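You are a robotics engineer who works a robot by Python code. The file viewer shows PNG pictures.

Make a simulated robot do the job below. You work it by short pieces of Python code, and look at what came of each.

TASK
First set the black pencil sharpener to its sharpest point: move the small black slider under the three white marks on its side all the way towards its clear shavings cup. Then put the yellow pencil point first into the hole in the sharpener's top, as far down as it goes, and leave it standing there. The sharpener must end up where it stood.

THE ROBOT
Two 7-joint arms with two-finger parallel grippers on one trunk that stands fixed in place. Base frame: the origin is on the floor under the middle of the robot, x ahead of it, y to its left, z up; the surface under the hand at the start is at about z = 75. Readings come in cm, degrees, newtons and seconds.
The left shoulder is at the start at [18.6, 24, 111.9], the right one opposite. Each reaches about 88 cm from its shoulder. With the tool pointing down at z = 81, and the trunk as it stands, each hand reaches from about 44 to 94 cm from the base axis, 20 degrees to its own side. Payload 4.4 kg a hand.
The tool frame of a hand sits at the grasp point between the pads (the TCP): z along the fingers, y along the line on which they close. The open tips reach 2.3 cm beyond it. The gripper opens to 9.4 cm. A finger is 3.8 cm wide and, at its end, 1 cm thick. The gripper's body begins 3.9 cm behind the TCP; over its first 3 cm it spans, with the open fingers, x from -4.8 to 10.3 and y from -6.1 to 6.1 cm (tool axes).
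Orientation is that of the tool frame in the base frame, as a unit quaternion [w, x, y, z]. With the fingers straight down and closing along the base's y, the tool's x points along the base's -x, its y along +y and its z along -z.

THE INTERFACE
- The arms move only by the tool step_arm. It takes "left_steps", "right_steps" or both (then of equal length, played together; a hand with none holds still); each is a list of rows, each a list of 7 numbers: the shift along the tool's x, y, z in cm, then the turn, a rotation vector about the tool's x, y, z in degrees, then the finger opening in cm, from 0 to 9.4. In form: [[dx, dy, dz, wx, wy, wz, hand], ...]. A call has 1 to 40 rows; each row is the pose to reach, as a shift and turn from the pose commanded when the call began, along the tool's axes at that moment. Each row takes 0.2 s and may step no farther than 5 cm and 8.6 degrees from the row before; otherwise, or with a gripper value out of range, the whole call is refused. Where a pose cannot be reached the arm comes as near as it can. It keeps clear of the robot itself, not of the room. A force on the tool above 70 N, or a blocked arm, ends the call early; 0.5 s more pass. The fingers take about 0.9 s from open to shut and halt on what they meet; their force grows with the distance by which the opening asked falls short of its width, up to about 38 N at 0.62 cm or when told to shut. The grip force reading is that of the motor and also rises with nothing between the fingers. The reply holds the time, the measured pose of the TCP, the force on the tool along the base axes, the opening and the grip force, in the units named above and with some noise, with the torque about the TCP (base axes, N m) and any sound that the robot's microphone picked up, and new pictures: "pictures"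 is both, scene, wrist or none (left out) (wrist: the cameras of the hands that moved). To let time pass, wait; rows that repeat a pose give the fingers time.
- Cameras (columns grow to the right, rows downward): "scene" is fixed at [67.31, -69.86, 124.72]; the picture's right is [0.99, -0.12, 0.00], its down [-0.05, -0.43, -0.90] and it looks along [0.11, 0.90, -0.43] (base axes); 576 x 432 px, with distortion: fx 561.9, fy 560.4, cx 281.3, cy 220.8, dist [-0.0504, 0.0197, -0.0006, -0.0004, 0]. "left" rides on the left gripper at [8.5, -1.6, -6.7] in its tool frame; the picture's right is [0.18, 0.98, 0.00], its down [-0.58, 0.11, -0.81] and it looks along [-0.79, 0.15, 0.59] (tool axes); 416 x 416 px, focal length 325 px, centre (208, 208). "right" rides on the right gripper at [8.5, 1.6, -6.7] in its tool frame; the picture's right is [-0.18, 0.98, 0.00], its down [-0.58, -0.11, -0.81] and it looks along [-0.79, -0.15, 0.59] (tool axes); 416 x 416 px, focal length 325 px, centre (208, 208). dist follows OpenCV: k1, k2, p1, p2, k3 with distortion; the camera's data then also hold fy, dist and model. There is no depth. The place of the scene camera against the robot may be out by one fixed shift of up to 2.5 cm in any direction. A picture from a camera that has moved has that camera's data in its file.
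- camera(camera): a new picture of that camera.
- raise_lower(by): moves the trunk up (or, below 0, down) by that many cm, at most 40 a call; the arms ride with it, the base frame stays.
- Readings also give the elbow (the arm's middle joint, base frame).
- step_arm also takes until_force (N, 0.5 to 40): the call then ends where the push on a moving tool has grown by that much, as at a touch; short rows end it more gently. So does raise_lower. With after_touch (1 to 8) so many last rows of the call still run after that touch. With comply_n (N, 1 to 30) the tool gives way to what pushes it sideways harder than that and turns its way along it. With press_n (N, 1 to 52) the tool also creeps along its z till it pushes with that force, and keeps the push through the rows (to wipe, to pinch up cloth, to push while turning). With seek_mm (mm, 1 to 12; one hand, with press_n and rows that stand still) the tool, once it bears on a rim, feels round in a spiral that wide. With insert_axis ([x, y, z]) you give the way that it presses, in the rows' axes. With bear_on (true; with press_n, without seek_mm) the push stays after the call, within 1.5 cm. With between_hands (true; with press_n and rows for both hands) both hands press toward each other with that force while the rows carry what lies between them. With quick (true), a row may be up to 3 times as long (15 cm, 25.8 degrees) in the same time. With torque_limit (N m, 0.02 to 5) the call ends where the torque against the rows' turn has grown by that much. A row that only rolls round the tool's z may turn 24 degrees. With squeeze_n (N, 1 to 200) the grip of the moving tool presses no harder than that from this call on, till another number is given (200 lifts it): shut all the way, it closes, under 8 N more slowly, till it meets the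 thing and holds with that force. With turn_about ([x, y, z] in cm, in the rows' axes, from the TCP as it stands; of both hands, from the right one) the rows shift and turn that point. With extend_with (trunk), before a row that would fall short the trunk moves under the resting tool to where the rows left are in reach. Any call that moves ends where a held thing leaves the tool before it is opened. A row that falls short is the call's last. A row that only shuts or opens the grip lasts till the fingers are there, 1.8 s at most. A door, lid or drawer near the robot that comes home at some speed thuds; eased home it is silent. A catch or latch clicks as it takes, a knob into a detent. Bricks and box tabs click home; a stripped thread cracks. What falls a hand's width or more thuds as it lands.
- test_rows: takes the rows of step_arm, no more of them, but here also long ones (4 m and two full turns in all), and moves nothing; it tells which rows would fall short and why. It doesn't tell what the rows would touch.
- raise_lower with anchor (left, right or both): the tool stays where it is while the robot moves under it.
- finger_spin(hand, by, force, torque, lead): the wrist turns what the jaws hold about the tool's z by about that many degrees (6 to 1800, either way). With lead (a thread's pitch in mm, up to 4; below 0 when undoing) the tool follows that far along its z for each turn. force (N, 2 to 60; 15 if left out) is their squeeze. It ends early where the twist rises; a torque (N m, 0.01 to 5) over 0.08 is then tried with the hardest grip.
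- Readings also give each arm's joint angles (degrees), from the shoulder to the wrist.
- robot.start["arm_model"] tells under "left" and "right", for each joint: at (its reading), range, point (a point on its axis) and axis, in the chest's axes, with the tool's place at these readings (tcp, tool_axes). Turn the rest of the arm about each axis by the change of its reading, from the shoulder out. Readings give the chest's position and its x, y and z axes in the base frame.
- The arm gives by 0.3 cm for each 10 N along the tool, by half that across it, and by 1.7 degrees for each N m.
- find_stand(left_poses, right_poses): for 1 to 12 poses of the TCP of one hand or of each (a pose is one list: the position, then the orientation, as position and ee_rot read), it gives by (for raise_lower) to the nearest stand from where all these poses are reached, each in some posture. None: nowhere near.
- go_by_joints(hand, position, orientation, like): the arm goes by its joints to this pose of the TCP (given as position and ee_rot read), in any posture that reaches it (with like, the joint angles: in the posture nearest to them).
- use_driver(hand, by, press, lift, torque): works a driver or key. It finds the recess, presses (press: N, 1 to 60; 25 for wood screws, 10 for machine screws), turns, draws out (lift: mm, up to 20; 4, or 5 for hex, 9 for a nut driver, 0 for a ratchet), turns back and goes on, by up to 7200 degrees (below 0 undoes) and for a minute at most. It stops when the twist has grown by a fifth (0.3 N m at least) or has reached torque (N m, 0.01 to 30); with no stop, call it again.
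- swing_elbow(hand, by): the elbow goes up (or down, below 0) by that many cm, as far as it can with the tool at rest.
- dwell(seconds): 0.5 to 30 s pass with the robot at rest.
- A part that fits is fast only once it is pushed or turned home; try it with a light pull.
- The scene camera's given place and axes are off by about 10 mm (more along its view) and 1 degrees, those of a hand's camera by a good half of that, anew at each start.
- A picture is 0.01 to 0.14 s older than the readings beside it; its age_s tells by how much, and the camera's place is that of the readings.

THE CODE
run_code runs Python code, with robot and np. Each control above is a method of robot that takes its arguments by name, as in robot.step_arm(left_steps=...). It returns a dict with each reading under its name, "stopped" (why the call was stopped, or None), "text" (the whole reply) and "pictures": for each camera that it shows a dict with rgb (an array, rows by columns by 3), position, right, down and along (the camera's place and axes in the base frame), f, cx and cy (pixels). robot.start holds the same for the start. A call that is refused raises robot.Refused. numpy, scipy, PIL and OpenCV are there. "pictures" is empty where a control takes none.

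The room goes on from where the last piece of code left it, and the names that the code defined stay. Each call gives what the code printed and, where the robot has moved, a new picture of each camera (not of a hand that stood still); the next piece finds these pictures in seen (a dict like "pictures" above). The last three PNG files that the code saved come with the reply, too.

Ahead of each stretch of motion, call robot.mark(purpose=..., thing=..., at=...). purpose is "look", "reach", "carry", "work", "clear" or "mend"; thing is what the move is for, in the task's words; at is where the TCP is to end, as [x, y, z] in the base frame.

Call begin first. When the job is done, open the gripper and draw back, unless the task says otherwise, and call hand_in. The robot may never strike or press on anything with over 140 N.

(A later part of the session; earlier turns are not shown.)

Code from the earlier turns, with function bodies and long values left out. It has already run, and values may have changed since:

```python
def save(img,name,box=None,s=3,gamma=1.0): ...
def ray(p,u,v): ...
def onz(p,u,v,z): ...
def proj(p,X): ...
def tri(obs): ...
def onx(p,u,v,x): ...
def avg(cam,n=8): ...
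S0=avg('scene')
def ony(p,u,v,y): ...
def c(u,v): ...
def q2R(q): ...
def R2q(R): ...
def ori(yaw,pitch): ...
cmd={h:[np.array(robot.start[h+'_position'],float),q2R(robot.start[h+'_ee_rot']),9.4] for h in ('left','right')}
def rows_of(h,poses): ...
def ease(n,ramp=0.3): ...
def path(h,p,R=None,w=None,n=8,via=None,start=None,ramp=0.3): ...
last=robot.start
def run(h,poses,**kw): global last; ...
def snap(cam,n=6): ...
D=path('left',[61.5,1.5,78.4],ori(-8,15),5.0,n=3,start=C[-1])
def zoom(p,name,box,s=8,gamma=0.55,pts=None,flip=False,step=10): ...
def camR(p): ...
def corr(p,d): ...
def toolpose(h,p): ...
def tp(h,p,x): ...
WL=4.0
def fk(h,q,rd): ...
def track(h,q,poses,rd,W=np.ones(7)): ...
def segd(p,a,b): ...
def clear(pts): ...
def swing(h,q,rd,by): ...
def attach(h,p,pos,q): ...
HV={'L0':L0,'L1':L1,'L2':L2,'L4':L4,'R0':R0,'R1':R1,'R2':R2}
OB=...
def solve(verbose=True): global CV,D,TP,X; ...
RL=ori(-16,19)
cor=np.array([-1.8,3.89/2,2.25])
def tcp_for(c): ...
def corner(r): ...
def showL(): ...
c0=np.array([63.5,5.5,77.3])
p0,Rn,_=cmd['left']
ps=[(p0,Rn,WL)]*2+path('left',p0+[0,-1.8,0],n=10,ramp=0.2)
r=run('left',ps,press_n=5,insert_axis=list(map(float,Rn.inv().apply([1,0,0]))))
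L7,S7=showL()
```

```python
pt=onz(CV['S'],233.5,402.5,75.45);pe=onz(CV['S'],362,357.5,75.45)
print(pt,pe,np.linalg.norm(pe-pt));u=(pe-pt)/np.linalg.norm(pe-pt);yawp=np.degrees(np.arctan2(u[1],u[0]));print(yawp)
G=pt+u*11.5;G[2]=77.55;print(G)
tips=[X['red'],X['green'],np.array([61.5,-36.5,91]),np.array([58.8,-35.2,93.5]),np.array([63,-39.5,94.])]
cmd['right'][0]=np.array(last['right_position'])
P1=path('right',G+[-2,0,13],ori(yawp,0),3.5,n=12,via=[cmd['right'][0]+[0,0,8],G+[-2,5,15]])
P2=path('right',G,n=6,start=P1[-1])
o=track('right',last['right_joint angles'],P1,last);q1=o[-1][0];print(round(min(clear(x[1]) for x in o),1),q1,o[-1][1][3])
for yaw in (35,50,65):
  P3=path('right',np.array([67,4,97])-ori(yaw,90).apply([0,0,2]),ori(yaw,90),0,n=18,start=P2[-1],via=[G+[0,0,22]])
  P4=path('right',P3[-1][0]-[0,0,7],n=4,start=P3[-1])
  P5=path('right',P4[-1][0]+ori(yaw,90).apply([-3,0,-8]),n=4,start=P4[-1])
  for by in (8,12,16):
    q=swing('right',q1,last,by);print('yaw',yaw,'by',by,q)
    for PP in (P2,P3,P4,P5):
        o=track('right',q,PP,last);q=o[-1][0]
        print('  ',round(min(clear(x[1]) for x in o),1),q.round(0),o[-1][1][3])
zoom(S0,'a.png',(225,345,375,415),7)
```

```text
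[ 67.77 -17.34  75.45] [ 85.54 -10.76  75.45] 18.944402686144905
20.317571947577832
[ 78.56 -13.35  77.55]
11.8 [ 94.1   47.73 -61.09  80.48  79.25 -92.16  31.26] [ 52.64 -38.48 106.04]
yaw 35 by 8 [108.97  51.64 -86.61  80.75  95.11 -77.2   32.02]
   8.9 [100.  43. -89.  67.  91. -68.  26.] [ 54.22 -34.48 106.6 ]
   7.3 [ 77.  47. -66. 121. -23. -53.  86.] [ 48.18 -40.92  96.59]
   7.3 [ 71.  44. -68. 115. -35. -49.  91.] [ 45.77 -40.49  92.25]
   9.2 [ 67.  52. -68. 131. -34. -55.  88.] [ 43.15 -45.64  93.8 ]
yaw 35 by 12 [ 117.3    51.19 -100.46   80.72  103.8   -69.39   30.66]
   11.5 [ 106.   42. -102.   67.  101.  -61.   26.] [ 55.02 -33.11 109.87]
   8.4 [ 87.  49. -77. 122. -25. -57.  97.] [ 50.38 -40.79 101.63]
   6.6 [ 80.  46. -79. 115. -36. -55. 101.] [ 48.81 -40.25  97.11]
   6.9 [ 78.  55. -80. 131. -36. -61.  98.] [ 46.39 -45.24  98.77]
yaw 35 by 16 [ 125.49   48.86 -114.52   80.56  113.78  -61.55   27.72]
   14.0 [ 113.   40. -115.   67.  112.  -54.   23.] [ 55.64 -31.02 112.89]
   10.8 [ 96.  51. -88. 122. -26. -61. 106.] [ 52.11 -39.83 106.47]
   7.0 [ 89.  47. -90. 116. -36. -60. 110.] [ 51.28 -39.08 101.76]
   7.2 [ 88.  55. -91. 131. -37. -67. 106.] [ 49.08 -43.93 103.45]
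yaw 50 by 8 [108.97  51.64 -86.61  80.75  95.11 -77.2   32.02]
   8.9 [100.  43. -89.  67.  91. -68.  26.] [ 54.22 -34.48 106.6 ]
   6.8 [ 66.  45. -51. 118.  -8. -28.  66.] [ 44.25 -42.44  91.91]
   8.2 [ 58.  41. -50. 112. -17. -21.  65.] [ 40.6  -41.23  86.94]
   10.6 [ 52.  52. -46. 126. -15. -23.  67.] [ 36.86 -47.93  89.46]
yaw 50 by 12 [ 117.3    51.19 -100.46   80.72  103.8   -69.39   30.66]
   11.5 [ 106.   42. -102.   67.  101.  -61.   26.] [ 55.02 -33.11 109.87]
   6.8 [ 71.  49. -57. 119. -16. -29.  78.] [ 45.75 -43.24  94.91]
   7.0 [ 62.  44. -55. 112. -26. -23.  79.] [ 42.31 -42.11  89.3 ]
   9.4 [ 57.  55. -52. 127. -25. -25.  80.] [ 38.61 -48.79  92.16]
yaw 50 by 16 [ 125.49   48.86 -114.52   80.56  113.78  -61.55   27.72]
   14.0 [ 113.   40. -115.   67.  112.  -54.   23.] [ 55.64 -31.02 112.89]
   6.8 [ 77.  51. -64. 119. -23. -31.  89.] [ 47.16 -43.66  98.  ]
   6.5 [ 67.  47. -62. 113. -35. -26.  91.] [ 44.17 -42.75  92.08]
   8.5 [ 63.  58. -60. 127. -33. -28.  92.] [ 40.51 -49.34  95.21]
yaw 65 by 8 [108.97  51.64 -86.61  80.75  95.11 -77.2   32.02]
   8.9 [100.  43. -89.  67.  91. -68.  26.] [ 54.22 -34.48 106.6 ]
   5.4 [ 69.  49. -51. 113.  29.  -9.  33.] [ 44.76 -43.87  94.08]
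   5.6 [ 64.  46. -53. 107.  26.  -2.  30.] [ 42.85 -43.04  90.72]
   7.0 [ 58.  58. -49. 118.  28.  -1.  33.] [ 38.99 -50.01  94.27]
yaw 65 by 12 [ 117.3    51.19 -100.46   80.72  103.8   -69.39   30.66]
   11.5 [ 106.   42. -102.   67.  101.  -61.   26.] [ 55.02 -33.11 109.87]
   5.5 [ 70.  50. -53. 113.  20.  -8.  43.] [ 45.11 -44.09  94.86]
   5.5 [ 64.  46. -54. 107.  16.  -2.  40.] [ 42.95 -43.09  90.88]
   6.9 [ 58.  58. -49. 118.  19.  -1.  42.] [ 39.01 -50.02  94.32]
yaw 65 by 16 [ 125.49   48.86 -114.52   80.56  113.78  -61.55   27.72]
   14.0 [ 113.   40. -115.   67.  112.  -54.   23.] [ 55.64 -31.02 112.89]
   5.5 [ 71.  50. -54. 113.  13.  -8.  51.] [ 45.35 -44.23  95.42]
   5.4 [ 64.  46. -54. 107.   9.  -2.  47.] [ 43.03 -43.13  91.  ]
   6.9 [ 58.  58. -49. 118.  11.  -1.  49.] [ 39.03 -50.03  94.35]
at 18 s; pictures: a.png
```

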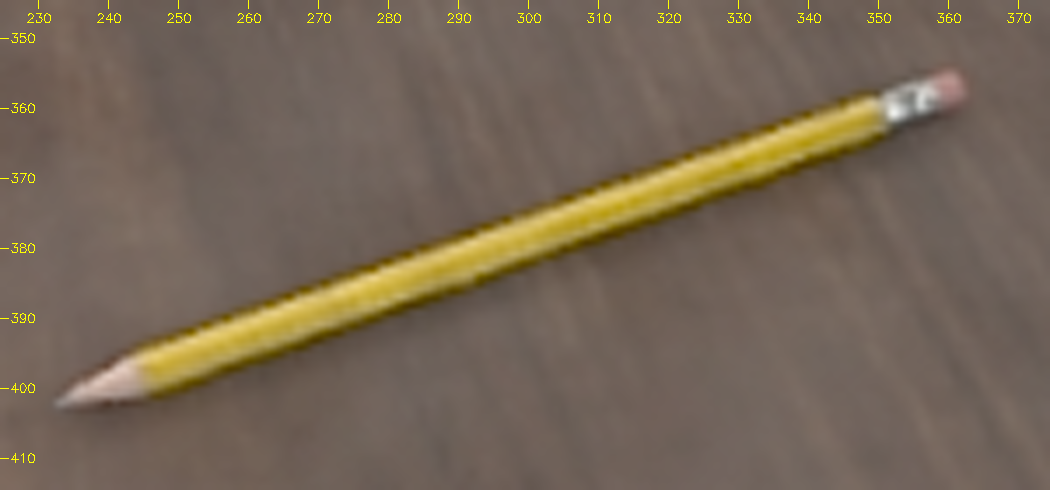

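```python
def clear(pts):
    e,f,wr=pts[3],pts[4],pts[5];b=wr+(f-wr)/np.linalg.norm(f-wr)*11
    ds=[]
    for t0 in tips:
        for dz in (0,4,8,12):
            t=t0-[0,0,dz]
            ds+=[np.linalg.norm(t-e)-6.8,segd(t,pts[2],e)-5.5,segd(t,e,f)-4.5,segd(t,f,wr)-4.5,np.linalg.norm(t-b)-6.7]
    return min(ds)
for tilt in (0,12):
 Rg=ori(yawp,-tilt)
 P1=path('right',G+[-1,0,11],Rg,3.5,n=12,via=[cmd['right'][0]+[0,0,8],G+[-2,5,15]])
 P2=path('right',G,n=6,start=P1[-1])
 o=track('right',last['right_joint angles'],P1,last);q1=o[-1][0];print('tilt',tilt,round(min(clear(x[1]) for x in o),1),q1,o[-1][1][3])
 for yaw in (0,10,20):
  Ri=ori(yaw,90-tilt)
  P3=path('right',np.array([67,4,97])-Ri.apply([0,0,2]),Ri,0,n=18,start=P2[-1],via=[G+[0,0,16],[69,0,101]])
  P4=path('right',P3[-1][0]-[0,0,7],n=4,start=P3[-1])
  P5=path('right',P4[-1][0]+Ri.apply([-3,0,-7]),n=4,start=P4[-1])
  for by in (10,14,18):
    q=swing('right',q1,last,by);print('yaw',yaw,'by',by,q)
    for PP in (P2,P3,P4,P5):
        o=track('right',q,PP,last);q=o[-1][0]
        print('  ',round(min(clear(x[1]) for x in o),1),q.round(0),o[-1][1][3])
t,Rc,pts,axs=fk('right',last['right_joint angles'],last)
zoom(S7,'a.png',(0,40,330,400),3,step=50,pts=[proj(CV['S'],p) for p in list(pts[3:6])+[pts[5]+(pts[4]-pts[5])*11/23.5]+tips])
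```

```text
tilt 0 5.6 [ 93.4   46.09 -61.87  77.07  78.13 -90.39  29.32] [ 52.81 -37.67 105.17]
yaw 0 by 10 [112.23  49.66 -95.03  77.32  99.69 -71.45  29.69]
   5.9 [104.  42. -97.  67.  97. -64.  26.] [ 54.71 -33.76 108.55]
   6.2 [ 114.   33. -103.  116.   -2. -108.  118.] [ 56.31 -25.91 112.92]
   9.0 [ 108.   29. -107.  109.   -7. -107.  122.] [ 56.06 -24.63 108.23]
   9.1 [ 109.   27. -106.  121.   -6. -120.  119.] [ 56.14 -23.37 108.8 ]
yaw 0 by 14 [ 120.38   48.06 -109.3    77.21  109.72  -63.58   27.45]
   8.6 [ 111.   41. -110.   67.  108.  -57.   24.] [ 55.43 -31.88 111.81]
   8.8 [ 125.   29. -114.  115.    9. -107.  131.] [ 55.9  -21.79 119.12]
   15.7 [ 119.   24. -119.  109.    4. -108.  135.] [ 56.23 -20.16 113.79]
   15.9 [ 120.   23. -116.  121.    7. -119.  134.] [ 56.08 -18.97 114.76]
yaw 0 by 18 [ 129.17   43.75 -125.82   76.94  123.81  -54.68   22.2 ]
   11.0 [ 118.   37. -126.   67.  123.  -49.   20.] [ 55.97 -28.77 115.11]
   11.1 [ 140.   19. -129.  115.   23. -102.  150.] [ 52.96 -14.2  126.26]
   24.6 [ 132.   14. -133.  109.   20. -104.  153.] [ 54.1  -12.42 120.12]
   25.0 [ 134.   13. -128.  120.   25. -114.  154.] [ 53.38 -11.34 121.9 ]
yaw 10 by 10 [112.23  49.66 -95.03  77.32  99.69 -71.45  29.69]
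   5.9 [104.  42. -97.  67.  97. -64.  26.] [ 54.71 -33.76 108.55]
   6.1 [108.  38. -98. 119. -12. -97. 111.] [ 55.63 -30.54 110.31]
   6.0 [ 102.   35. -103.  113.  -19.  -96.  115.] [ 55.24 -29.42 105.83]
   6.1 [ 103.   35. -103.  126.  -19. -108.  111.] [ 55.31 -29.61 106.34]
yaw 10 by 14 [ 120.38   48.06 -109.3    77.21  109.72  -63.58   27.45]
   8.6 [ 111.   41. -110.   67.  108.  -57.   24.] [ 55.43 -31.88 111.81]
   8.8 [ 119.   35. -110.  119.   -5.  -99.  124.] [ 56.08 -27.01 116.49]
   11.6 [ 113.   31. -114.  113.  -10.  -99.  127.] [ 56.3  -25.5  111.42]
   11.7 [ 114.   31. -113.  126.  -10. -111.  125.] [ 56.33 -25.44 112.4 ]
yaw 10 by 18 [ 129.17   43.75 -125.82   76.94  123.81  -54.68   22.2 ]
   11.0 [ 118.   37. -126.   67.  123.  -49.   20.] [ 55.97 -28.77 115.11]
   11.0 [ 133.   28. -124.  118.    5.  -99.  140.] [ 54.93 -20.79 123.51]
   19.2 [ 125.   23. -128.  112.    1. -101.  143.] [ 55.86 -19.   117.66]
   19.4 [ 127.   24. -126.  125.    4. -112.  142.] [ 55.62 -18.71 119.23]
yaw 20 by 10 [112.23  49.66 -95.03  77.32  99.69 -71.45  29.69]
   5.9 [104.  42. -97.  67.  97. -64.  26.] [ 54.71 -33.76 108.55]
   6.1 [100.  44. -92. 121. -20. -83. 106.] [ 54.1  -35.15 107.15]
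   3.8 [ 95.  40. -96. 115. -28. -82. 110.] [ 53.43 -34.28 102.82]
   4.0 [ 94.  44. -96. 129. -29. -92. 105.] [ 52.91 -36.31 103.39]
yaw 20 by 14 [ 120.38   48.06 -109.3    77.21  109.72  -63.58   27.45]
   8.6 [ 111.   41. -110.   67.  108.  -57.   24.] [ 55.43 -31.88 111.81]
   8.8 [ 112.   42. -104.  121.  -16.  -86.  117.] [ 55.31 -32.49 113.11]
   7.6 [ 105.   38. -108.  115.  -23.  -87.  120.] [ 55.3  -31.23 108.28]
   7.8 [ 106.   41. -108.  129.  -24.  -97.  116.] [ 55.01 -32.96 109.27]
yaw 20 by 18 [ 129.17   43.75 -125.82   76.94  123.81  -54.68   22.2 ]
   11.0 [ 118.   37. -126.   67.  123.  -49.   20.] [ 55.97 -28.77 115.11]
   11.0 [ 124.   38. -118.  121.  -10.  -90.  130.] [ 55.58 -27.76 119.81]
   13.0 [ 117.   33. -121.  115.  -16.  -91.  133.] [ 56.28 -26.12 114.35]
   13.2 [ 119.   35. -121.  129.  -16. -102.  130.] [ 56.09 -27.37 115.89]
tilt 12 5.6 [ 96.66  41.59 -64.36  66.87  84.08 -99.52  25.06] [ 54.1  -34.4  105.82]
yaw 0 by 10 [ 115.51   43.83 -101.67   67.02  111.63  -80.08   22.4 ]
   7.5 [ 106.   36. -103.   55.  109.  -74.   17.] [ 55.67 -29.38 108.56]
   7.7 [ 126.   32. -109.  117.   18.  -99.  128.] [ 55.73 -23.9  120.37]
   16.2 [ 120.   28. -114.  112.   13.  -99.  132.] [ 56.31 -22.28 115.31]
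   16.5 [ 123.   28. -110.  124.   18. -110.  132.] [ 56.1  -21.61 117.57]
yaw 0 by 14 [ 123.7    40.94 -118.41   66.83  125.24  -72.14   17.96]
   10.5 [ 113.   33. -119.   55.  124.  -67.   14.] [ 56.18 -27.12 111.53]
   10.8 [ 142.   23. -126.  117.   30.  -90.  147.] [ 52.39 -16.14 128.87]
   24.9 [ 135.   18. -130.  112.   26.  -92.  151.] [ 53.95 -14.13 123.  ]
   25.3 [ 140.   19. -125.  123.   32. -101.  152.] [ 52.74 -13.62 126.44]
yaw 0 by 18 [ 132.65   33.62 -139.97   66.45  146.53  -63.5     8.31]
   14.1 [ 120.   27. -139.   54.  146.  -60.    6.] [ 56.36 -22.99 114.47]
   14.3 [ 187.  -58. -176.  115.  206.   24.   68.] [ 18.43  14.32 113.09]
   31.6 [ 169.  -66. -189.  110.  218.   23.   65.] [ 18.6   13.56 107.09]
   31.9 [ 209.  -57. -147.  120.  221.   27.   56.] [ 13.74  14.19 113.85]
yaw 10 by 10 [ 115.51   43.83 -101.67   67.02  111.63  -80.08   22.4 ]
   7.5 [ 106.   36. -103.   55.  109.  -74.   17.] [ 55.67 -29.38 108.56]
   7.7 [ 120.   39. -105.  121.    8.  -91.  120.] [ 55.75 -28.65 117.85]
   12.6 [ 114.   34. -109.  116.    1.  -91.  124.] [ 56.2  -27.25 112.92]
   13.0 [ 117.   36. -107.  129.    4. -102.  122.] [ 56.11 -27.61 115.16]
yaw 10 by 14 [ 123.7    40.94 -118.41   66.83  125.24  -72.14   17.96]
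   10.5 [ 113.   33. -119.   55.  124.  -67.   14.] [ 56.18 -27.12 111.53]
   10.8 [ 136.   32. -122.  120.   16.  -87.  138.] [ 54.19 -22.32 126.14]
   20.5 [ 128.   27. -125.  115.   10.  -90.  141.] [ 55.59 -20.43 120.47]
   20.8 [ 133.   28. -122.  128.   14.  -99.  141.] [ 54.88 -20.73 123.64]
yaw 10 by 18 [ 132.65   33.62 -139.97   66.45  146.53  -63.5     8.31]
   14.1 [ 120.   27. -139.   54.  146.  -60.    6.] [ 56.36 -22.99 114.47]
   14.3 [ 179.  -42. -172.  118.  206.   45.   50.] [ 24.41  13.25 121.39]
   28.6 [ 167.  -47. -178.  113.  215.   48.   48.] [ 25.82  13.55 115.83]
   28.8 [ 188.  -45. -159.  125.  214.   50.   50.] [ 20.48  13.94 120.15]
yaw 20 by 10 [ 115.51   43.83 -101.67   67.02  111.63  -80.08   22.4 ]
   7.5 [ 106.   36. -103.   55.  109.  -74.   17.] [ 55.67 -29.38 108.56]
   7.7 [113.  45. -99. 123.  -1. -80. 111.] [ 55.01 -33.52 114.72]
   8.9 [ 107.   41. -103.  118.   -9.  -80.  115.] [ 55.19 -32.45 109.86]
   9.2 [ 109.   45. -102.  132.   -7.  -90.  112.] [ 54.83 -34.24 112.13]
yaw 20 by 14 [ 123.7    40.94 -118.41   66.83  125.24  -72.14   17.96]
   10.5 [ 113.   33. -119.   55.  124.  -67.   14.] [ 56.18 -27.12 111.53]
   10.8 [ 128.   40. -115.  123.    3.  -80.  128.] [ 54.88 -28.75 122.53]
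   14.9 [ 121.   36. -119.  118.   -4.  -82.  131.] [ 56.01 -27.16 117.09]
   15.3 [ 124.   39. -118.  131.   -2.  -91.  129.] [ 55.39 -28.8  120.09]
yaw 20 by 18 [ 132.65   33.62 -139.97   66.45  146.53  -63.5     8.31]
   14.1 [ 120.   27. -139.   54.  146.  -60.    6.] [ 56.36 -22.99 114.47]
   14.3 [ 171.  -24. -169.  121.  197.   63.   36.] [ 32.37   8.74 128.48]
   25.5 [ 160.  -28. -171.  116.  202.   67.   34.] [ 34.97   9.43 122.73]
   25.6 [ 172.  -28. -163.  129.  202.   72.   37.] [ 30.8   10.08 126.72]
at 18 s; pictures: a.png
```

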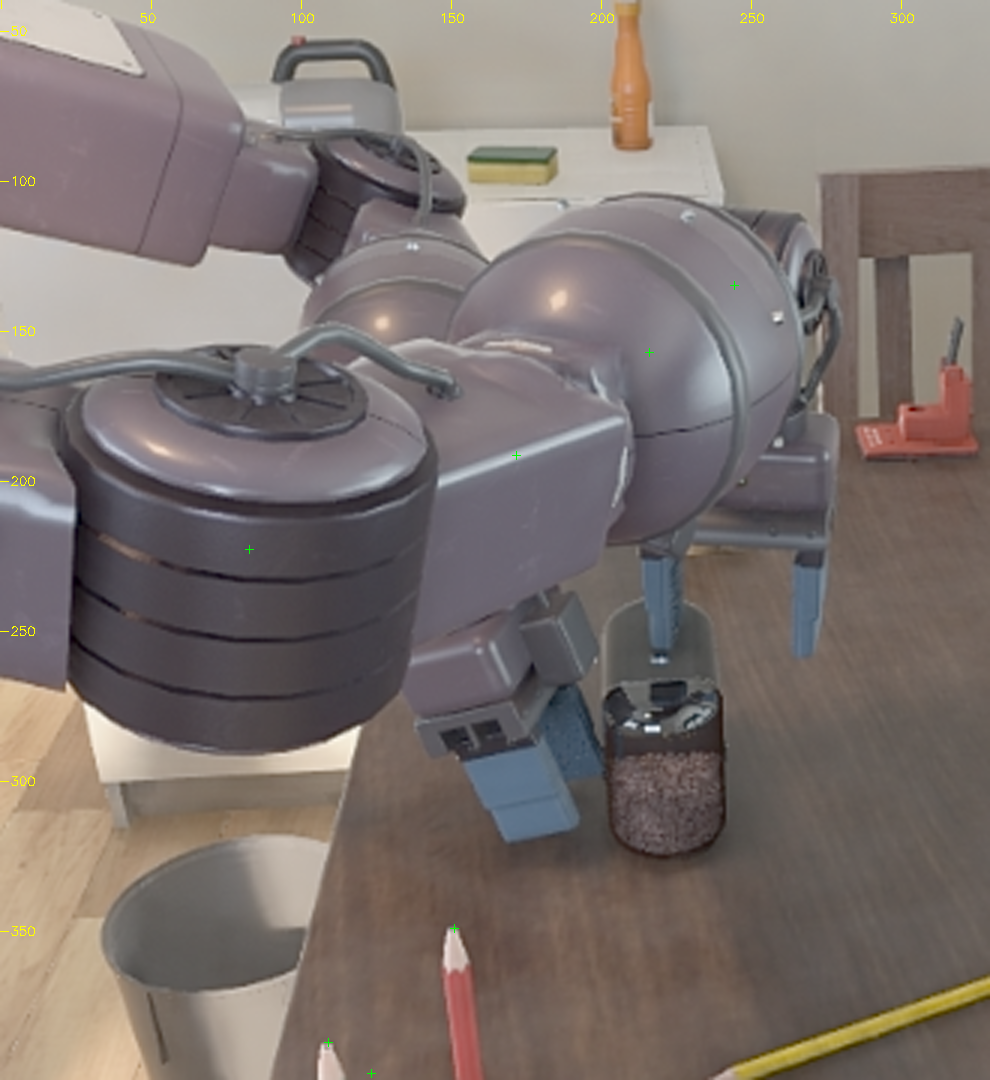

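```python
def run2(pl,pr,**kw):
    global last
    r=robot.step_arm(left_steps=rows_of('left',pl),right_steps=rows_of('right',pr),**kw);last=r
    for h,ps in (('left',pl),('right',pr)):
        cmd[h]=[np.array(r[h+'_position'],float),q2R(r[h+'_ee_rot']),ps[-1][2]] if r['stopped'] else [np.array(ps[-1][0]),ps[-1][1],ps[-1][2]]
    print(r['text']);return r
LP=[54,19,89]
robot.mark(purpose='clear',thing='small black slider of the pencil sharpener',at=LP)
r=run('left',path('left',cmd['left'][0]+[-2.5,0,0],n=4))
pl=path('left',LP,ori(-53,19),9.4,n=13,via=[cmd['left'][0]+[-5,2,2]])
pr=path('right',G+[-2,-0.7,11],ori(yawp,0),3.5,n=13,via=[cmd['right'][0]+[0,0,7],G+[-2,5,14]])
t=robot.test_rows(left_steps=rows_of('left',pl),right_steps=rows_of('right',pr));print(t['text'])
print(np.array(rows_of('right',pr))[:4])
L8=snap('left');zoom(L8,'a.png',(140,130,300,240),6,flip=True,gamma=0.45)
```

```text
t 19.2 stop None {'position': [58.41, 2.28, 78.73], 'ee_rot': [0.164, 0.138, 0.976, -0.024], 'contact_force': [0.1, 0.7, 0.3], 'moment': [-0.01, 0.01, -0.01], 'width': 3.89, 'finger_force': 0.0, 'joint angles': [81.1, 43.0, -72.8, 115.0, 45.2, -82.0, 74.5], 'elbow': [49.77, 37.86, 96.56], "joints allow a turn about the tool's z of": [310.0, -160.0]}
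every row is in reach
[[ 0.01 -0.   -0.29  0.01 -0.    0.81  5.96]
 [ 0.12 -0.06 -1.11  0.04 -0.02  3.25  5.86]
 [ 0.58 -0.34 -2.28  0.1  -0.04  7.32  5.68]
 [ 1.72 -1.06 -3.55  0.18 -0.08 13.01  5.44]]
at 19 s; pictures: scene, left, a.png
```

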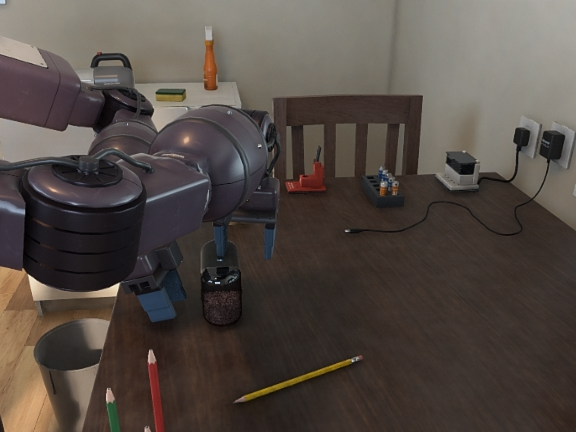

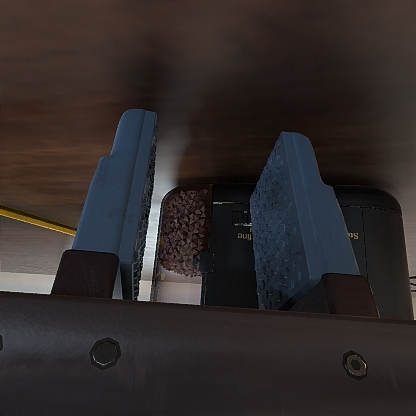

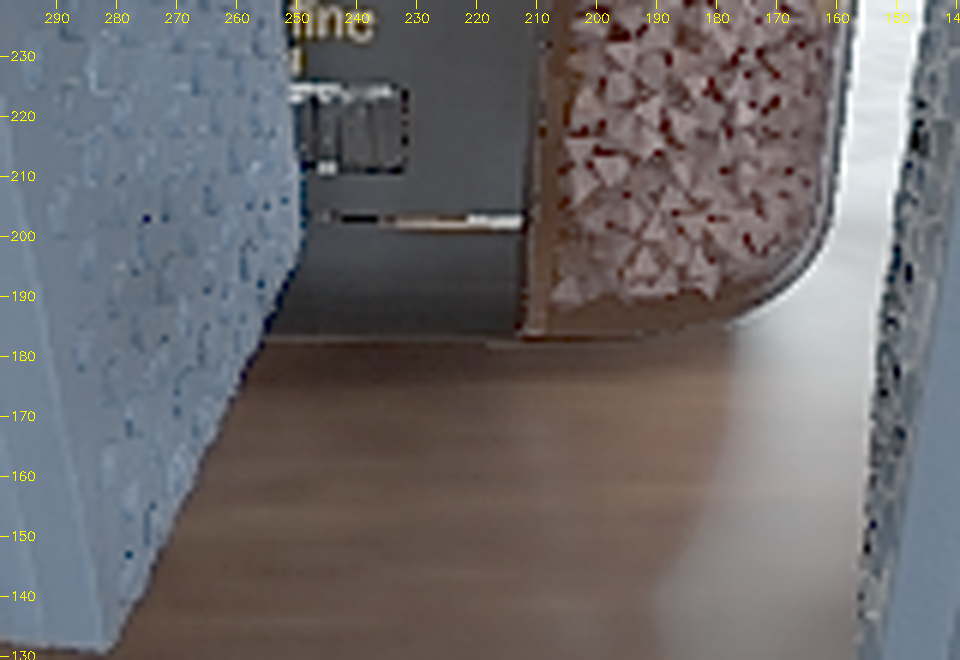

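```python
p0,R0_,w0=cmd['right']
pp=path('right',G+[-2,-0.7,11.6],n=14,via=[p0+[0,0,9],G+[-2,5,14]])
rr=[(p0,R0_,w0)]*2+path('right',p0,ori(yawp,0),3.5,n=12)
pr=[(a[0],b[1],b[2]) for a,b in zip(pp,rr)]
pl=path('left',LP,ori(-53,19),9.4,n=14,via=[cmd['left'][0]+[-5,2,2]])
robot.mark(purpose='reach',thing='yellow pencil',at=list(map(float,G)))
r=run2(pl,pr)
L9=snap('left');R3=snap('right');S8=snap('scene')
attach('left',L9,r['left_position'],r['left_ee_rot']);attach('right',R3,r['right_position'],r['right_ee_rot'])
zoom(L9,'a.png',(100,130,300,300),5,flip=True,gamma=0.45,step=20,pts=[proj(corr(L9,D['left']),X['hole'])])
zoom(R3,'b.png',(0,0,416,416),2,flip=True,step=50,pts=[proj(corr(R3,D['right']),p) for p in (pe,pt+u*11.5)])
```

```text
t: 23.1
left_position: [54.23, 19.01, 88.95]
left_ee_rot: [0.149, 0.443, 0.881, -0.076]
left_contact_force: [0.4, -0.3, -0.5]
left_moment: [0.02, -0.01, 0.01]
left_width: 9.16
left_finger_force: 0.1
left_joint angles: [82.7, 81.1, -68.6, 135.4, 71.1, -61.3, 24.8]
left_elbow: [39.51, 55.34, 111.29]
right_position: [76.43, -14.18, 88.23]
right_ee_rot: [0.007, -0.176, 0.984, -0.003]
right_contact_force: [-0.2, 0.5, 0.7]
right_moment: [0.01, 0.01, 0.01]
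right_width: 3.48
right_finger_force: 0.1
right_joint angles: [91.7, 48.1, -60.8, 81.4, 77.0, -90.4, 30.9]
right_elbow: [52.05, -39.13, 104.88]
left joints allow a turn about the tool's z of: [200.0, -150.0]
right joints allow a turn about the tool's z of: [140.0, -200.0]
trunk travel left (down, up): [-13.0, 25.8]
chest position: [14.15, -0.04, 112.27]
chest axes: [[0.9034, 0.0, -0.4289], [0.0, 1.0, 0.0], [0.4289, 0.0, 0.9034]]
left [ 8.47 -1.66 -6.74]
right [ 8.4   1.52 -6.88]
at 23 s; pictures: scene, right, left, a.png, b.png
```

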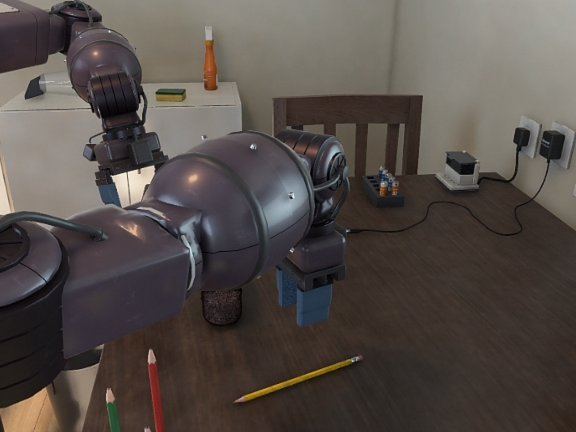

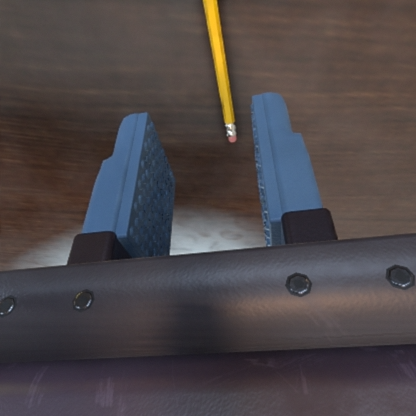

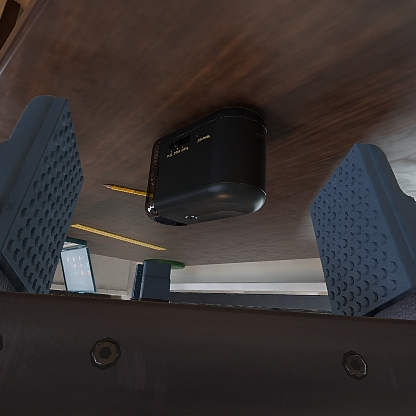

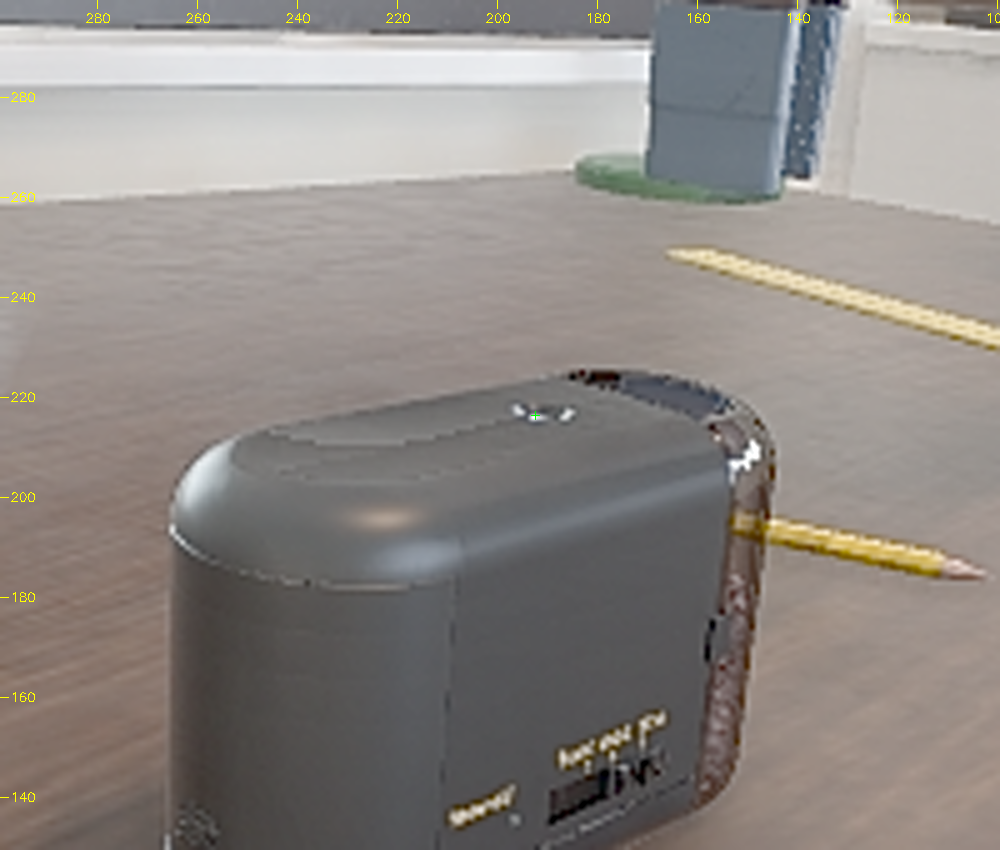

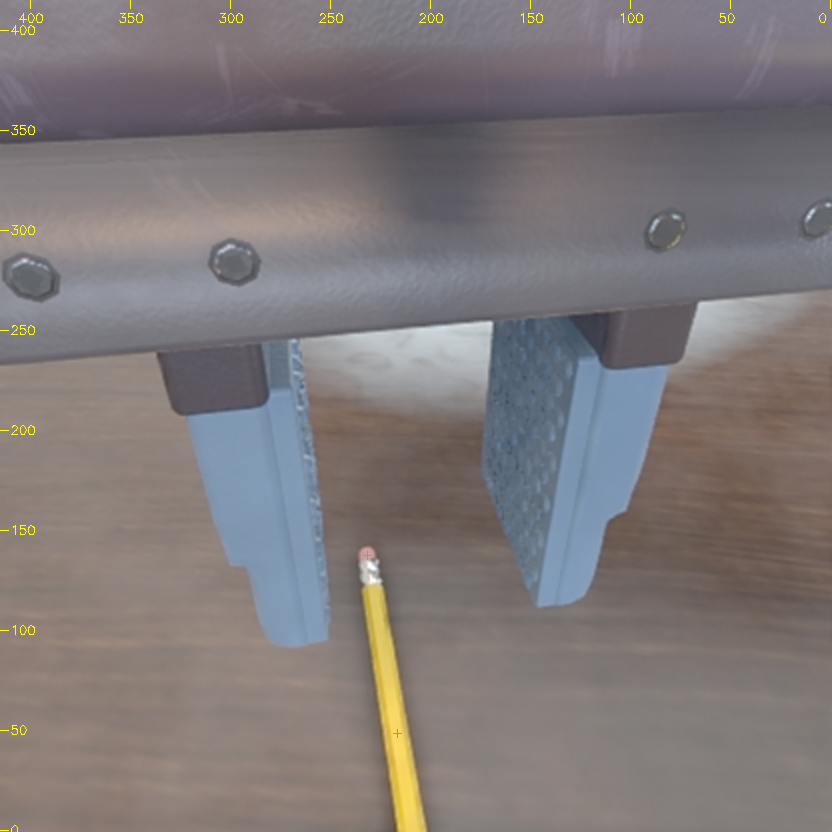

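```python
HV.update(L9=L9,R3=R3)
OB['hole'].append(('L9',(190.8,217.2)));OB['ptip'].append(('L9',(101.5,184.3)));OB['ptip'][0]=('S',(232.5,402.5))
OB['pend']=[('S',(361.7,356.6)),('R3',(231.5,138.5))]
OB['ferr']=[('S',(350.5,360.2)),('R3',(228.8,119))]
OB['led'].append(('L9',(196.3,135.5)))
solve()
r=robot.swing_elbow(hand='right',by=13);last=r;print(r['text'])
Rc=CV['R3'];print(onz(Rc,209.3,0,75.5),onz(Rc,231.5,138.5,75.5))
```

```text
{'left': array([ 0.1 , -0.42,  0.68,  0.06, -0.73, -0.17]), 'right': array([-0.01,  0.47, -0.1 ,  0.52,  0.24, -0.34]), 'scene': array([-0.75,  0.34,  0.04,  0.37,  0.35, -0.35])}
L0 vs cam [-0.11 -0.09 -0.12] vs reading [0.1  0.04 0.1 ]
L1 vs cam [ 0.03 -0.09  0.07] vs reading [-0.02 -0.03 -0.03]
L2 vs cam [0.04 0.04 0.09] vs reading [-0.07  0.09 -0.01]
L4 vs cam [-0.02 -0.05  0.01] vs reading [ 0.04  0.1  -0.01]
R0 vs cam [-0.01  0.15 -0.06] vs reading [-0.03 -0.13  0.05]
R1 vs cam [-0.01 -0.04 -0.05] vs reading [-0.04 -0.15 -0.03]
R2 vs cam [-0.01  0.03 -0.12] vs reading [-0.07 -0.09  0.06]
L9 vs cam [ 0.03  0.07 -0.03] vs reading [0.01 0.03 0.04]
R3 vs cam [ 0.03  0.03 -0.01] vs reading [0.14 0.04 0.18]
hole [66.98  4.   83.76] +- [0.06 0.06 0.07]
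m1 [64.08  5.23 77.95] +- [0.12 0.06 0.09]
m2 [64.06  4.46 77.96] +- [0.13 0.06 0.09]
m3 [64.05  3.69 77.97] +- [0.13 0.06 0.1 ]
led [64.02  7.04 77.52] +- [0.1  0.08 0.12]
ptip [ 67.71 -17.35  75.41] +- [0.11 0.16 0.13]
red [ 60.6  -30.19  94.09] +- [0.13 0.11 0.12]
green [ 57.39 -33.26  92.92] +- [0.12 0.12 0.13]
usb [92.07 27.74 75.45] +- [0.17 0.17 0.17]
box [66.03 34.14 75.13] +- [0.18 0.15 0.23]
pend [ 85.52 -10.64  75.42] +- [0.19 0.15 0.22]
ferr [ 83.72 -11.27  75.38] +- [0.18 0.14 0.22]
rms 0.5104005503297039 1.533480708204517
t: 25.0
left_position: [54.28, 18.83, 89.12]
left_ee_rot: [0.149, 0.443, 0.881, -0.076]
left_contact_force: [0.2, -0.8, -0.2]
left_moment: [-0.02, -0.02, 0.03]
left_width: 9.16
left_finger_force: 0.0
left_joint angles: [84.0, 81.3, -70.0, 135.5, 71.0, -60.8, 25.2]
left_elbow: [39.76, 55.38, 111.54]
right_position: [76.52, -14.25, 88.29]
right_ee_rot: [0.007, -0.176, 0.984, -0.003]
right_contact_force: [-0.4, -0.5, 0.7]
right_moment: [0.0, 0.01, -0.01]
right_width: 3.48
right_finger_force: 0.0
right_joint angles: [117.4, 51.4, -103.9, 81.7, 103.5, -65.4, 30.9]
right_elbow: [53.68, -37.22, 117.87]
trunk travel left (down, up): [-13.0, 25.8]
chest position: [14.14, -0.05, 112.25]
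chest axes: [[0.9031, 0.0, -0.4294], [0.0, 1.0, 0.0], [0.4294, 0.0, 0.9031]]
[ 75.84 -14.23  75.5 ] [ 85.45 -10.65  75.5 ]
at 25 s; pictures: scene
```

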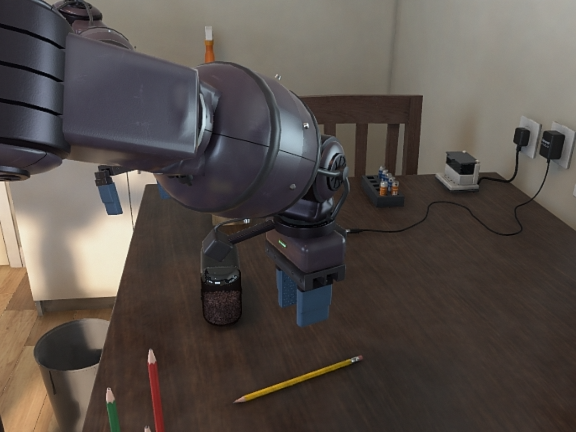

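```python
pt=X['ptip'];pe=X['pend'];u=(pe-pt);u[2]=0;u/=np.linalg.norm(u);yawp=np.degrees(np.arctan2(u[1],u[0]))
G=pt+u*11.5;G[2]=77.42;print(G,yawp)
cmd['right']=[np.array([76.5,-14.2,88.3]),q2R(last['right_ee_rot']),3.5]
robot.mark(purpose='reach',thing='yellow pencil',at=list(map(float,G)))
r=run('right',path('right',G+[0,0,0.9],ori(yawp,0),2.4,n=7,via=[G+[0,0,5]]))
print(r['right_elbow'])
R4=snap('right');attach('right',R4,r['right_position'],r['right_ee_rot'])
Rc=corr(R4,D['right'])
zoom(R4,'a.png',(100,0,320,260),4,flip=True,step=20,pts=[proj(Rc,pt+u*k) for k in (8,11.5,15,19)])
```

```text
[ 78.47 -13.29  77.42] 20.66341881780728
t 26.7 stop None {'position': [78.51, -13.41, 78.41], 'ee_rot': [0.0, -0.178, 0.984, 0.001], 'contact_force': [0.2, 0.2, 0.2], 'moment': [-0.02, -0.02, 0.03], 'width': 2.5, 'finger_force': 0.0, 'joint angles': [108.4, 42.4, -104.4, 68.3, 102.5, -60.5, 25.9], 'elbow': [55.19, -33.15, 110.84], "joints allow a turn about the tool's z of": [150.0, -190.0]}
[55.19, -33.15, 110.84]
right [ 8.4   1.68 -6.79]
at 27 s; pictures: scene, right, a.png
```

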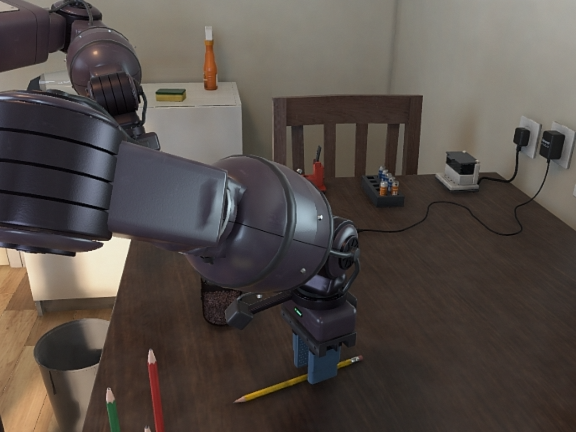

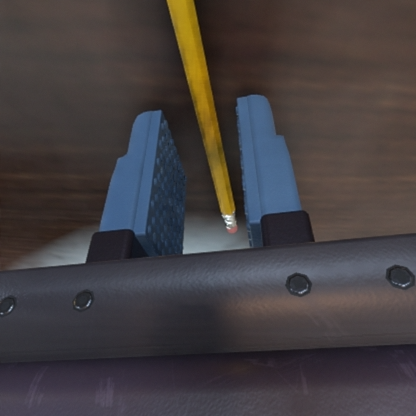

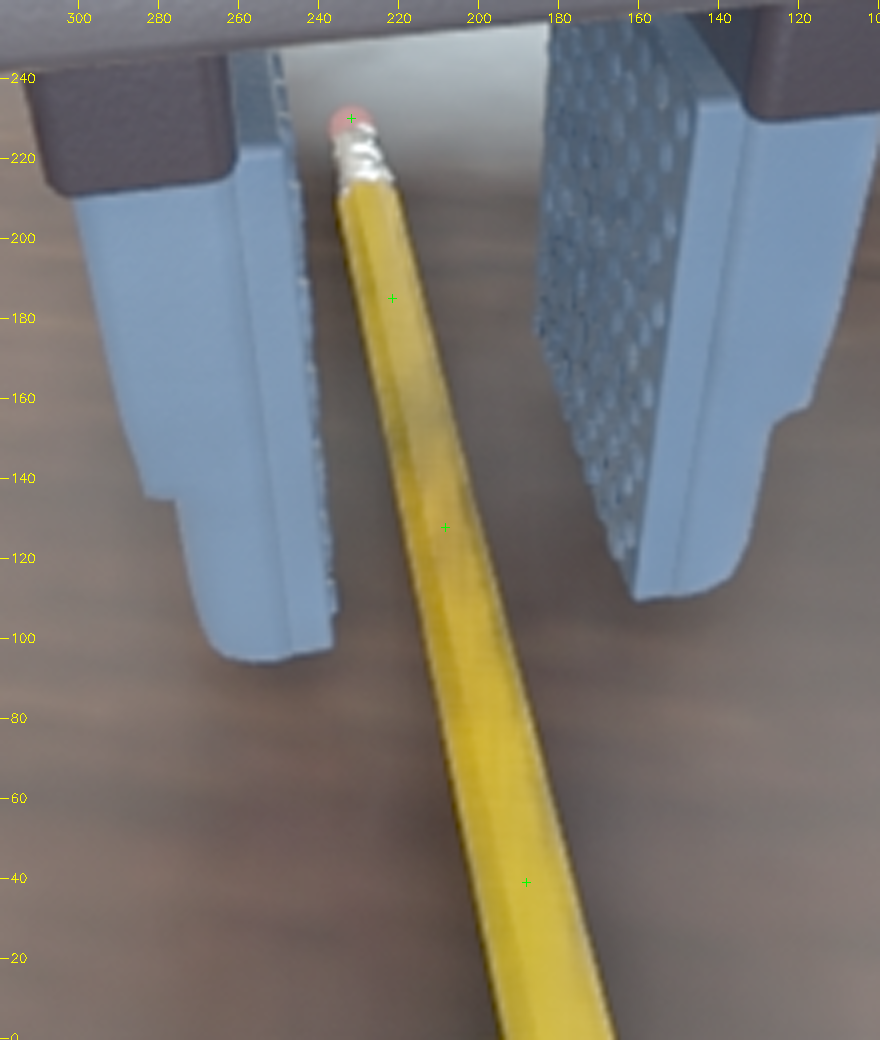

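```python
p0,Rn,_=cmd['right']
ps=[(p0+[-0.04,0.1,-d],Rn,2.4) for d in (0.3,0.6,0.8,0.92,1.02,1.1,1.18)]
r=run('right',ps,until_force=2.5)
p0,Rn,_=cmd['right']
up=0.06 if r['stopped'] else 0
r=run('right',[(p0+[0,0,up],Rn,0)]*3,squeeze_n=28)
R5=snap('right');attach('right',R5,r['right_position'],r['right_ee_rot'])
zoom(R5,'a.png',(100,0,320,260),4,flip=True,step=20)
```

```text
t 28.9 stop stopped in row 7 (right hand): the force on the tool changed by as much as was asked; the commanded pose now lies on the row's line, as far along as the tool got {'position': [78.25, -12.99, 77.2], 'ee_rot': [-0.001, -0.178, 0.984, 0.001], 'contact_force': [-0.1, -0.7, 0.7], 'moment': [0.01, -0.05, 0.01], 'width': 2.5, 'finger_force': 0.0, 'joint angles': [107.4, 41.7, -104.3, 67.8, 101.8, -60.0, 26.1], 'elbow': [55.5, -32.81, 110.17], "joints allow a turn about the tool's z of": [150.0, -190.0]}
t 30.4 stop None {'position': [78.47, -13.14, 77.29], 'ee_rot': [-0.001, -0.178, 0.984, 0.001], 'contact_force': [0.9, -0.2, 0.1], 'mean force': [-0.24, -0.21, 0.24], 'moment': [0.03, 0.02, 0.02], 'width': 0.59, 'finger_force': 32.4, 'joint angles': [107.4, 41.7, -104.2, 67.6, 101.8, -60.1, 26.0], 'elbow': [55.5, -32.81, 110.17], "joints allow a turn about the tool's z of": [150.0, -190.0]}
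right [ 8.54  1.69 -6.74]
at 30 s; pictures: scene, right, a.png
```

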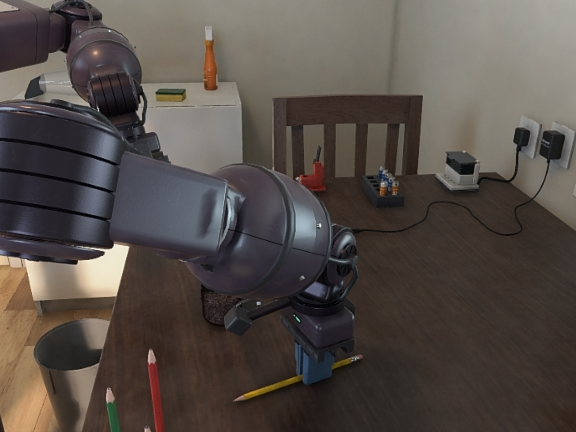

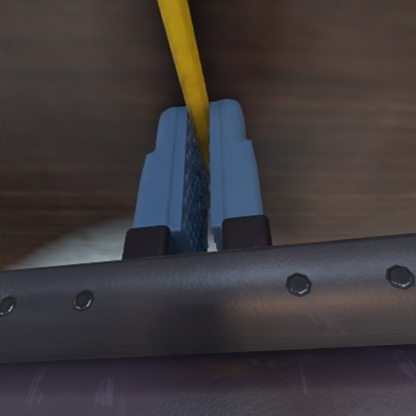

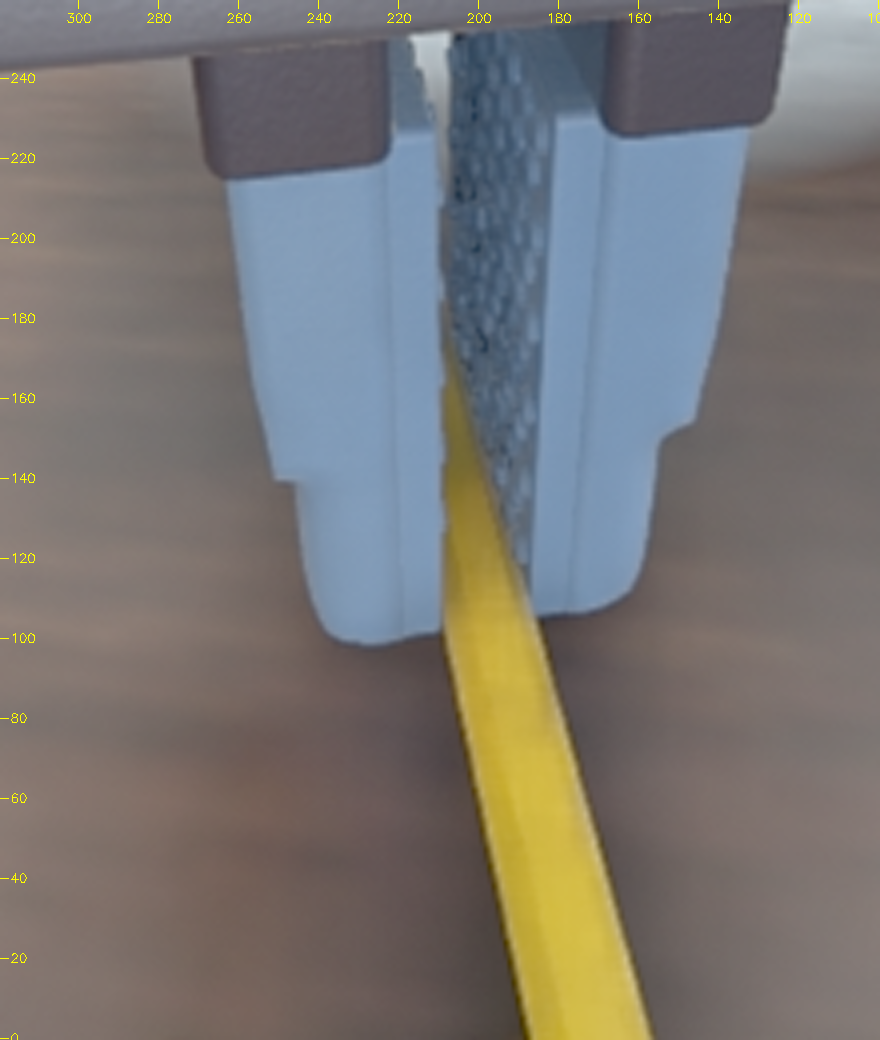

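```python
tipT=np.array([11.55,0,1.9]);H=X['hole'].copy()
Ri=ori(20,90)
above=H+[0,0,1.5]-Ri.apply(tipT)
p0,Rn,_=cmd['right']
n=20
pp=path('right',above,n=n,via=[p0+[0,0,16],above+[2,-3,4]],ramp=0.25)
rr=[(p0,Rn,0)]*2+path('right',p0,Ri,0,n=n-3,ramp=0.25)+[(p0,Ri,0)]
PC=[(a[0],b[1],0) for a,b in zip(pp,rr)]
o=track('right',last['right_joint angles'],PC,last)
for (p,R,w),(q,pts) in zip(PC,o): print(p+R.apply(tipT),p+R.apply([9,1.6,-6.7]),round(clear(pts),1),pts[3])
print(q,robot.test_rows(right_steps=rows_of('right',PC+path('right',above-[0,0,7],n=3,start=PC[-1])))['text'])
```

```text
[ 67.43 -17.03  75.7 ] [ 69.27 -14.65  84.3 ] 7.5 [ 55.31 -32.98 110.44]
[ 67.4  -17.01  76.64] [ 69.25 -14.63  85.24] 8.1 [ 55.28 -33.21 111.07]
[ 67.34 -16.88  78.  ] [ 69.07 -14.55  86.64] 9.0 [ 55.18 -33.74 112.17]
[ 67.19 -16.56  79.54] [ 68.57 -14.35  88.27] 10.2 [ 54.91 -34.67 113.77]
[ 66.92 -15.91  81.17] [ 67.7  -13.92  90.03] 10.8 [ 54.45 -35.83 115.73]
[ 66.57 -14.89  82.55] [ 66.5  -13.21  91.51] 11.4 [ 53.82 -37.   117.75]
[ 66.27 -13.58  83.51] [ 65.16 -12.29  92.47] 12.1 [ 53.15 -38.01 119.48]
[ 65.98 -12.05  84.31] [ 63.85 -11.13  93.12] 12.7 [ 52.6  -38.74 120.65]
[ 65.72 -10.35  84.96] [62.59 -9.8  93.5 ] 13.2 [ 52.25 -39.29 121.08]
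[65.53 -8.52 85.47] [61.43 -8.33 93.6 ] 13.5 [ 52.14 -39.64 120.81]
[65.41 -6.61 85.85] [60.4  -6.75 93.45] 13.7 [ 52.29 -39.68 120.04]
[65.39 -4.68 86.1 ] [59.54 -5.12 93.07] 13.8 [ 52.65 -39.34 118.95]
[65.49 -2.76 86.24] [58.87 -3.48 92.46] 13.9 [ 53.16 -38.64 117.63]
[65.72 -0.92 86.27] [58.43 -1.88 91.65] 13.8 [ 53.74 -37.65 116.11]
[66.1   0.81 86.18] [58.24 -0.35 90.64] 12.5 [ 54.29 -36.48 114.42]
[66.48  2.19 86.  ] [58.23  0.89 89.64] 11.4 [ 54.7  -35.36 112.91]
[66.8   3.12 85.76] [58.32  1.74 88.8 ] 10.5 [ 54.94 -34.52 111.77]
[67.    3.68 85.52] [58.4   2.25 88.2 ] 10.0 [ 55.07 -33.97 111.01]
[67.02  3.94 85.33] [58.39  2.5  87.88] 9.8 [ 55.13 -33.69 110.67]
[66.98  4.   85.26] [58.35  2.56 87.81] 9.8 [ 55.15 -33.62 110.6 ]
[107.06  42.93 -99.   121.05 -17.93 -85.22 112.15] every row is in reach
at 30 s; pictures: scene
```

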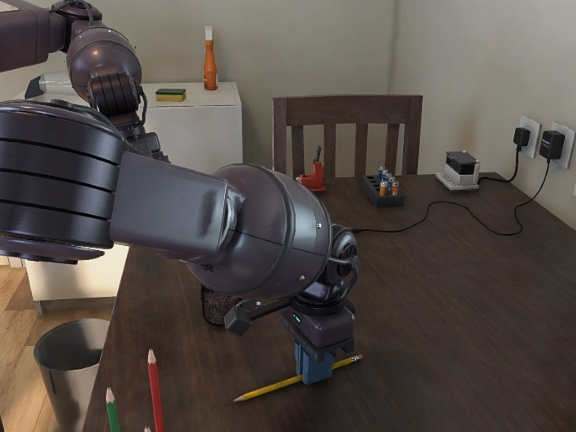

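```python
robot.mark(purpose='carry',thing='yellow pencil (to the hole in the sharpener\'s top)',at=list(map(float,above)))
r=run('right',PC)
def showP():
    l=snap('left');s=snap('scene');
    zoom(l,'a.png',(150,195,235,305),9,flip=True,gamma=0.55)
    zoom(s,'b.png',(185,100,255,280),6,step=20)
    return l,s
L10,S10=showP();R6=snap('right')
zoom(S10,'c.png',(200,225,240,270),20)
print(r['left_position'],r['left_ee_rot'])
```

```text
t 34.7 stop None {'position': [65.27, 3.04, 96.76], 'ee_rot': [0.697, -0.125, 0.695, 0.122], 'contact_force': [-0.2, -0.5, 1.3], 'moment': [0.03, 0.0, -0.02], 'width': 0.59, 'finger_force': 32.4, 'joint angles': [106.9, 43.3, -99.0, 121.1, -18.2, -84.9, 112.1], 'elbow': [55.37, -33.82, 110.68], "joints allow a turn about the tool's z of": [150.0, -340.0]}
[54.12, 18.9, 88.91] [0.149, 0.443, 0.881, -0.076]
at 35 s; pictures: scene, right, a.png, b.png, c.png
```

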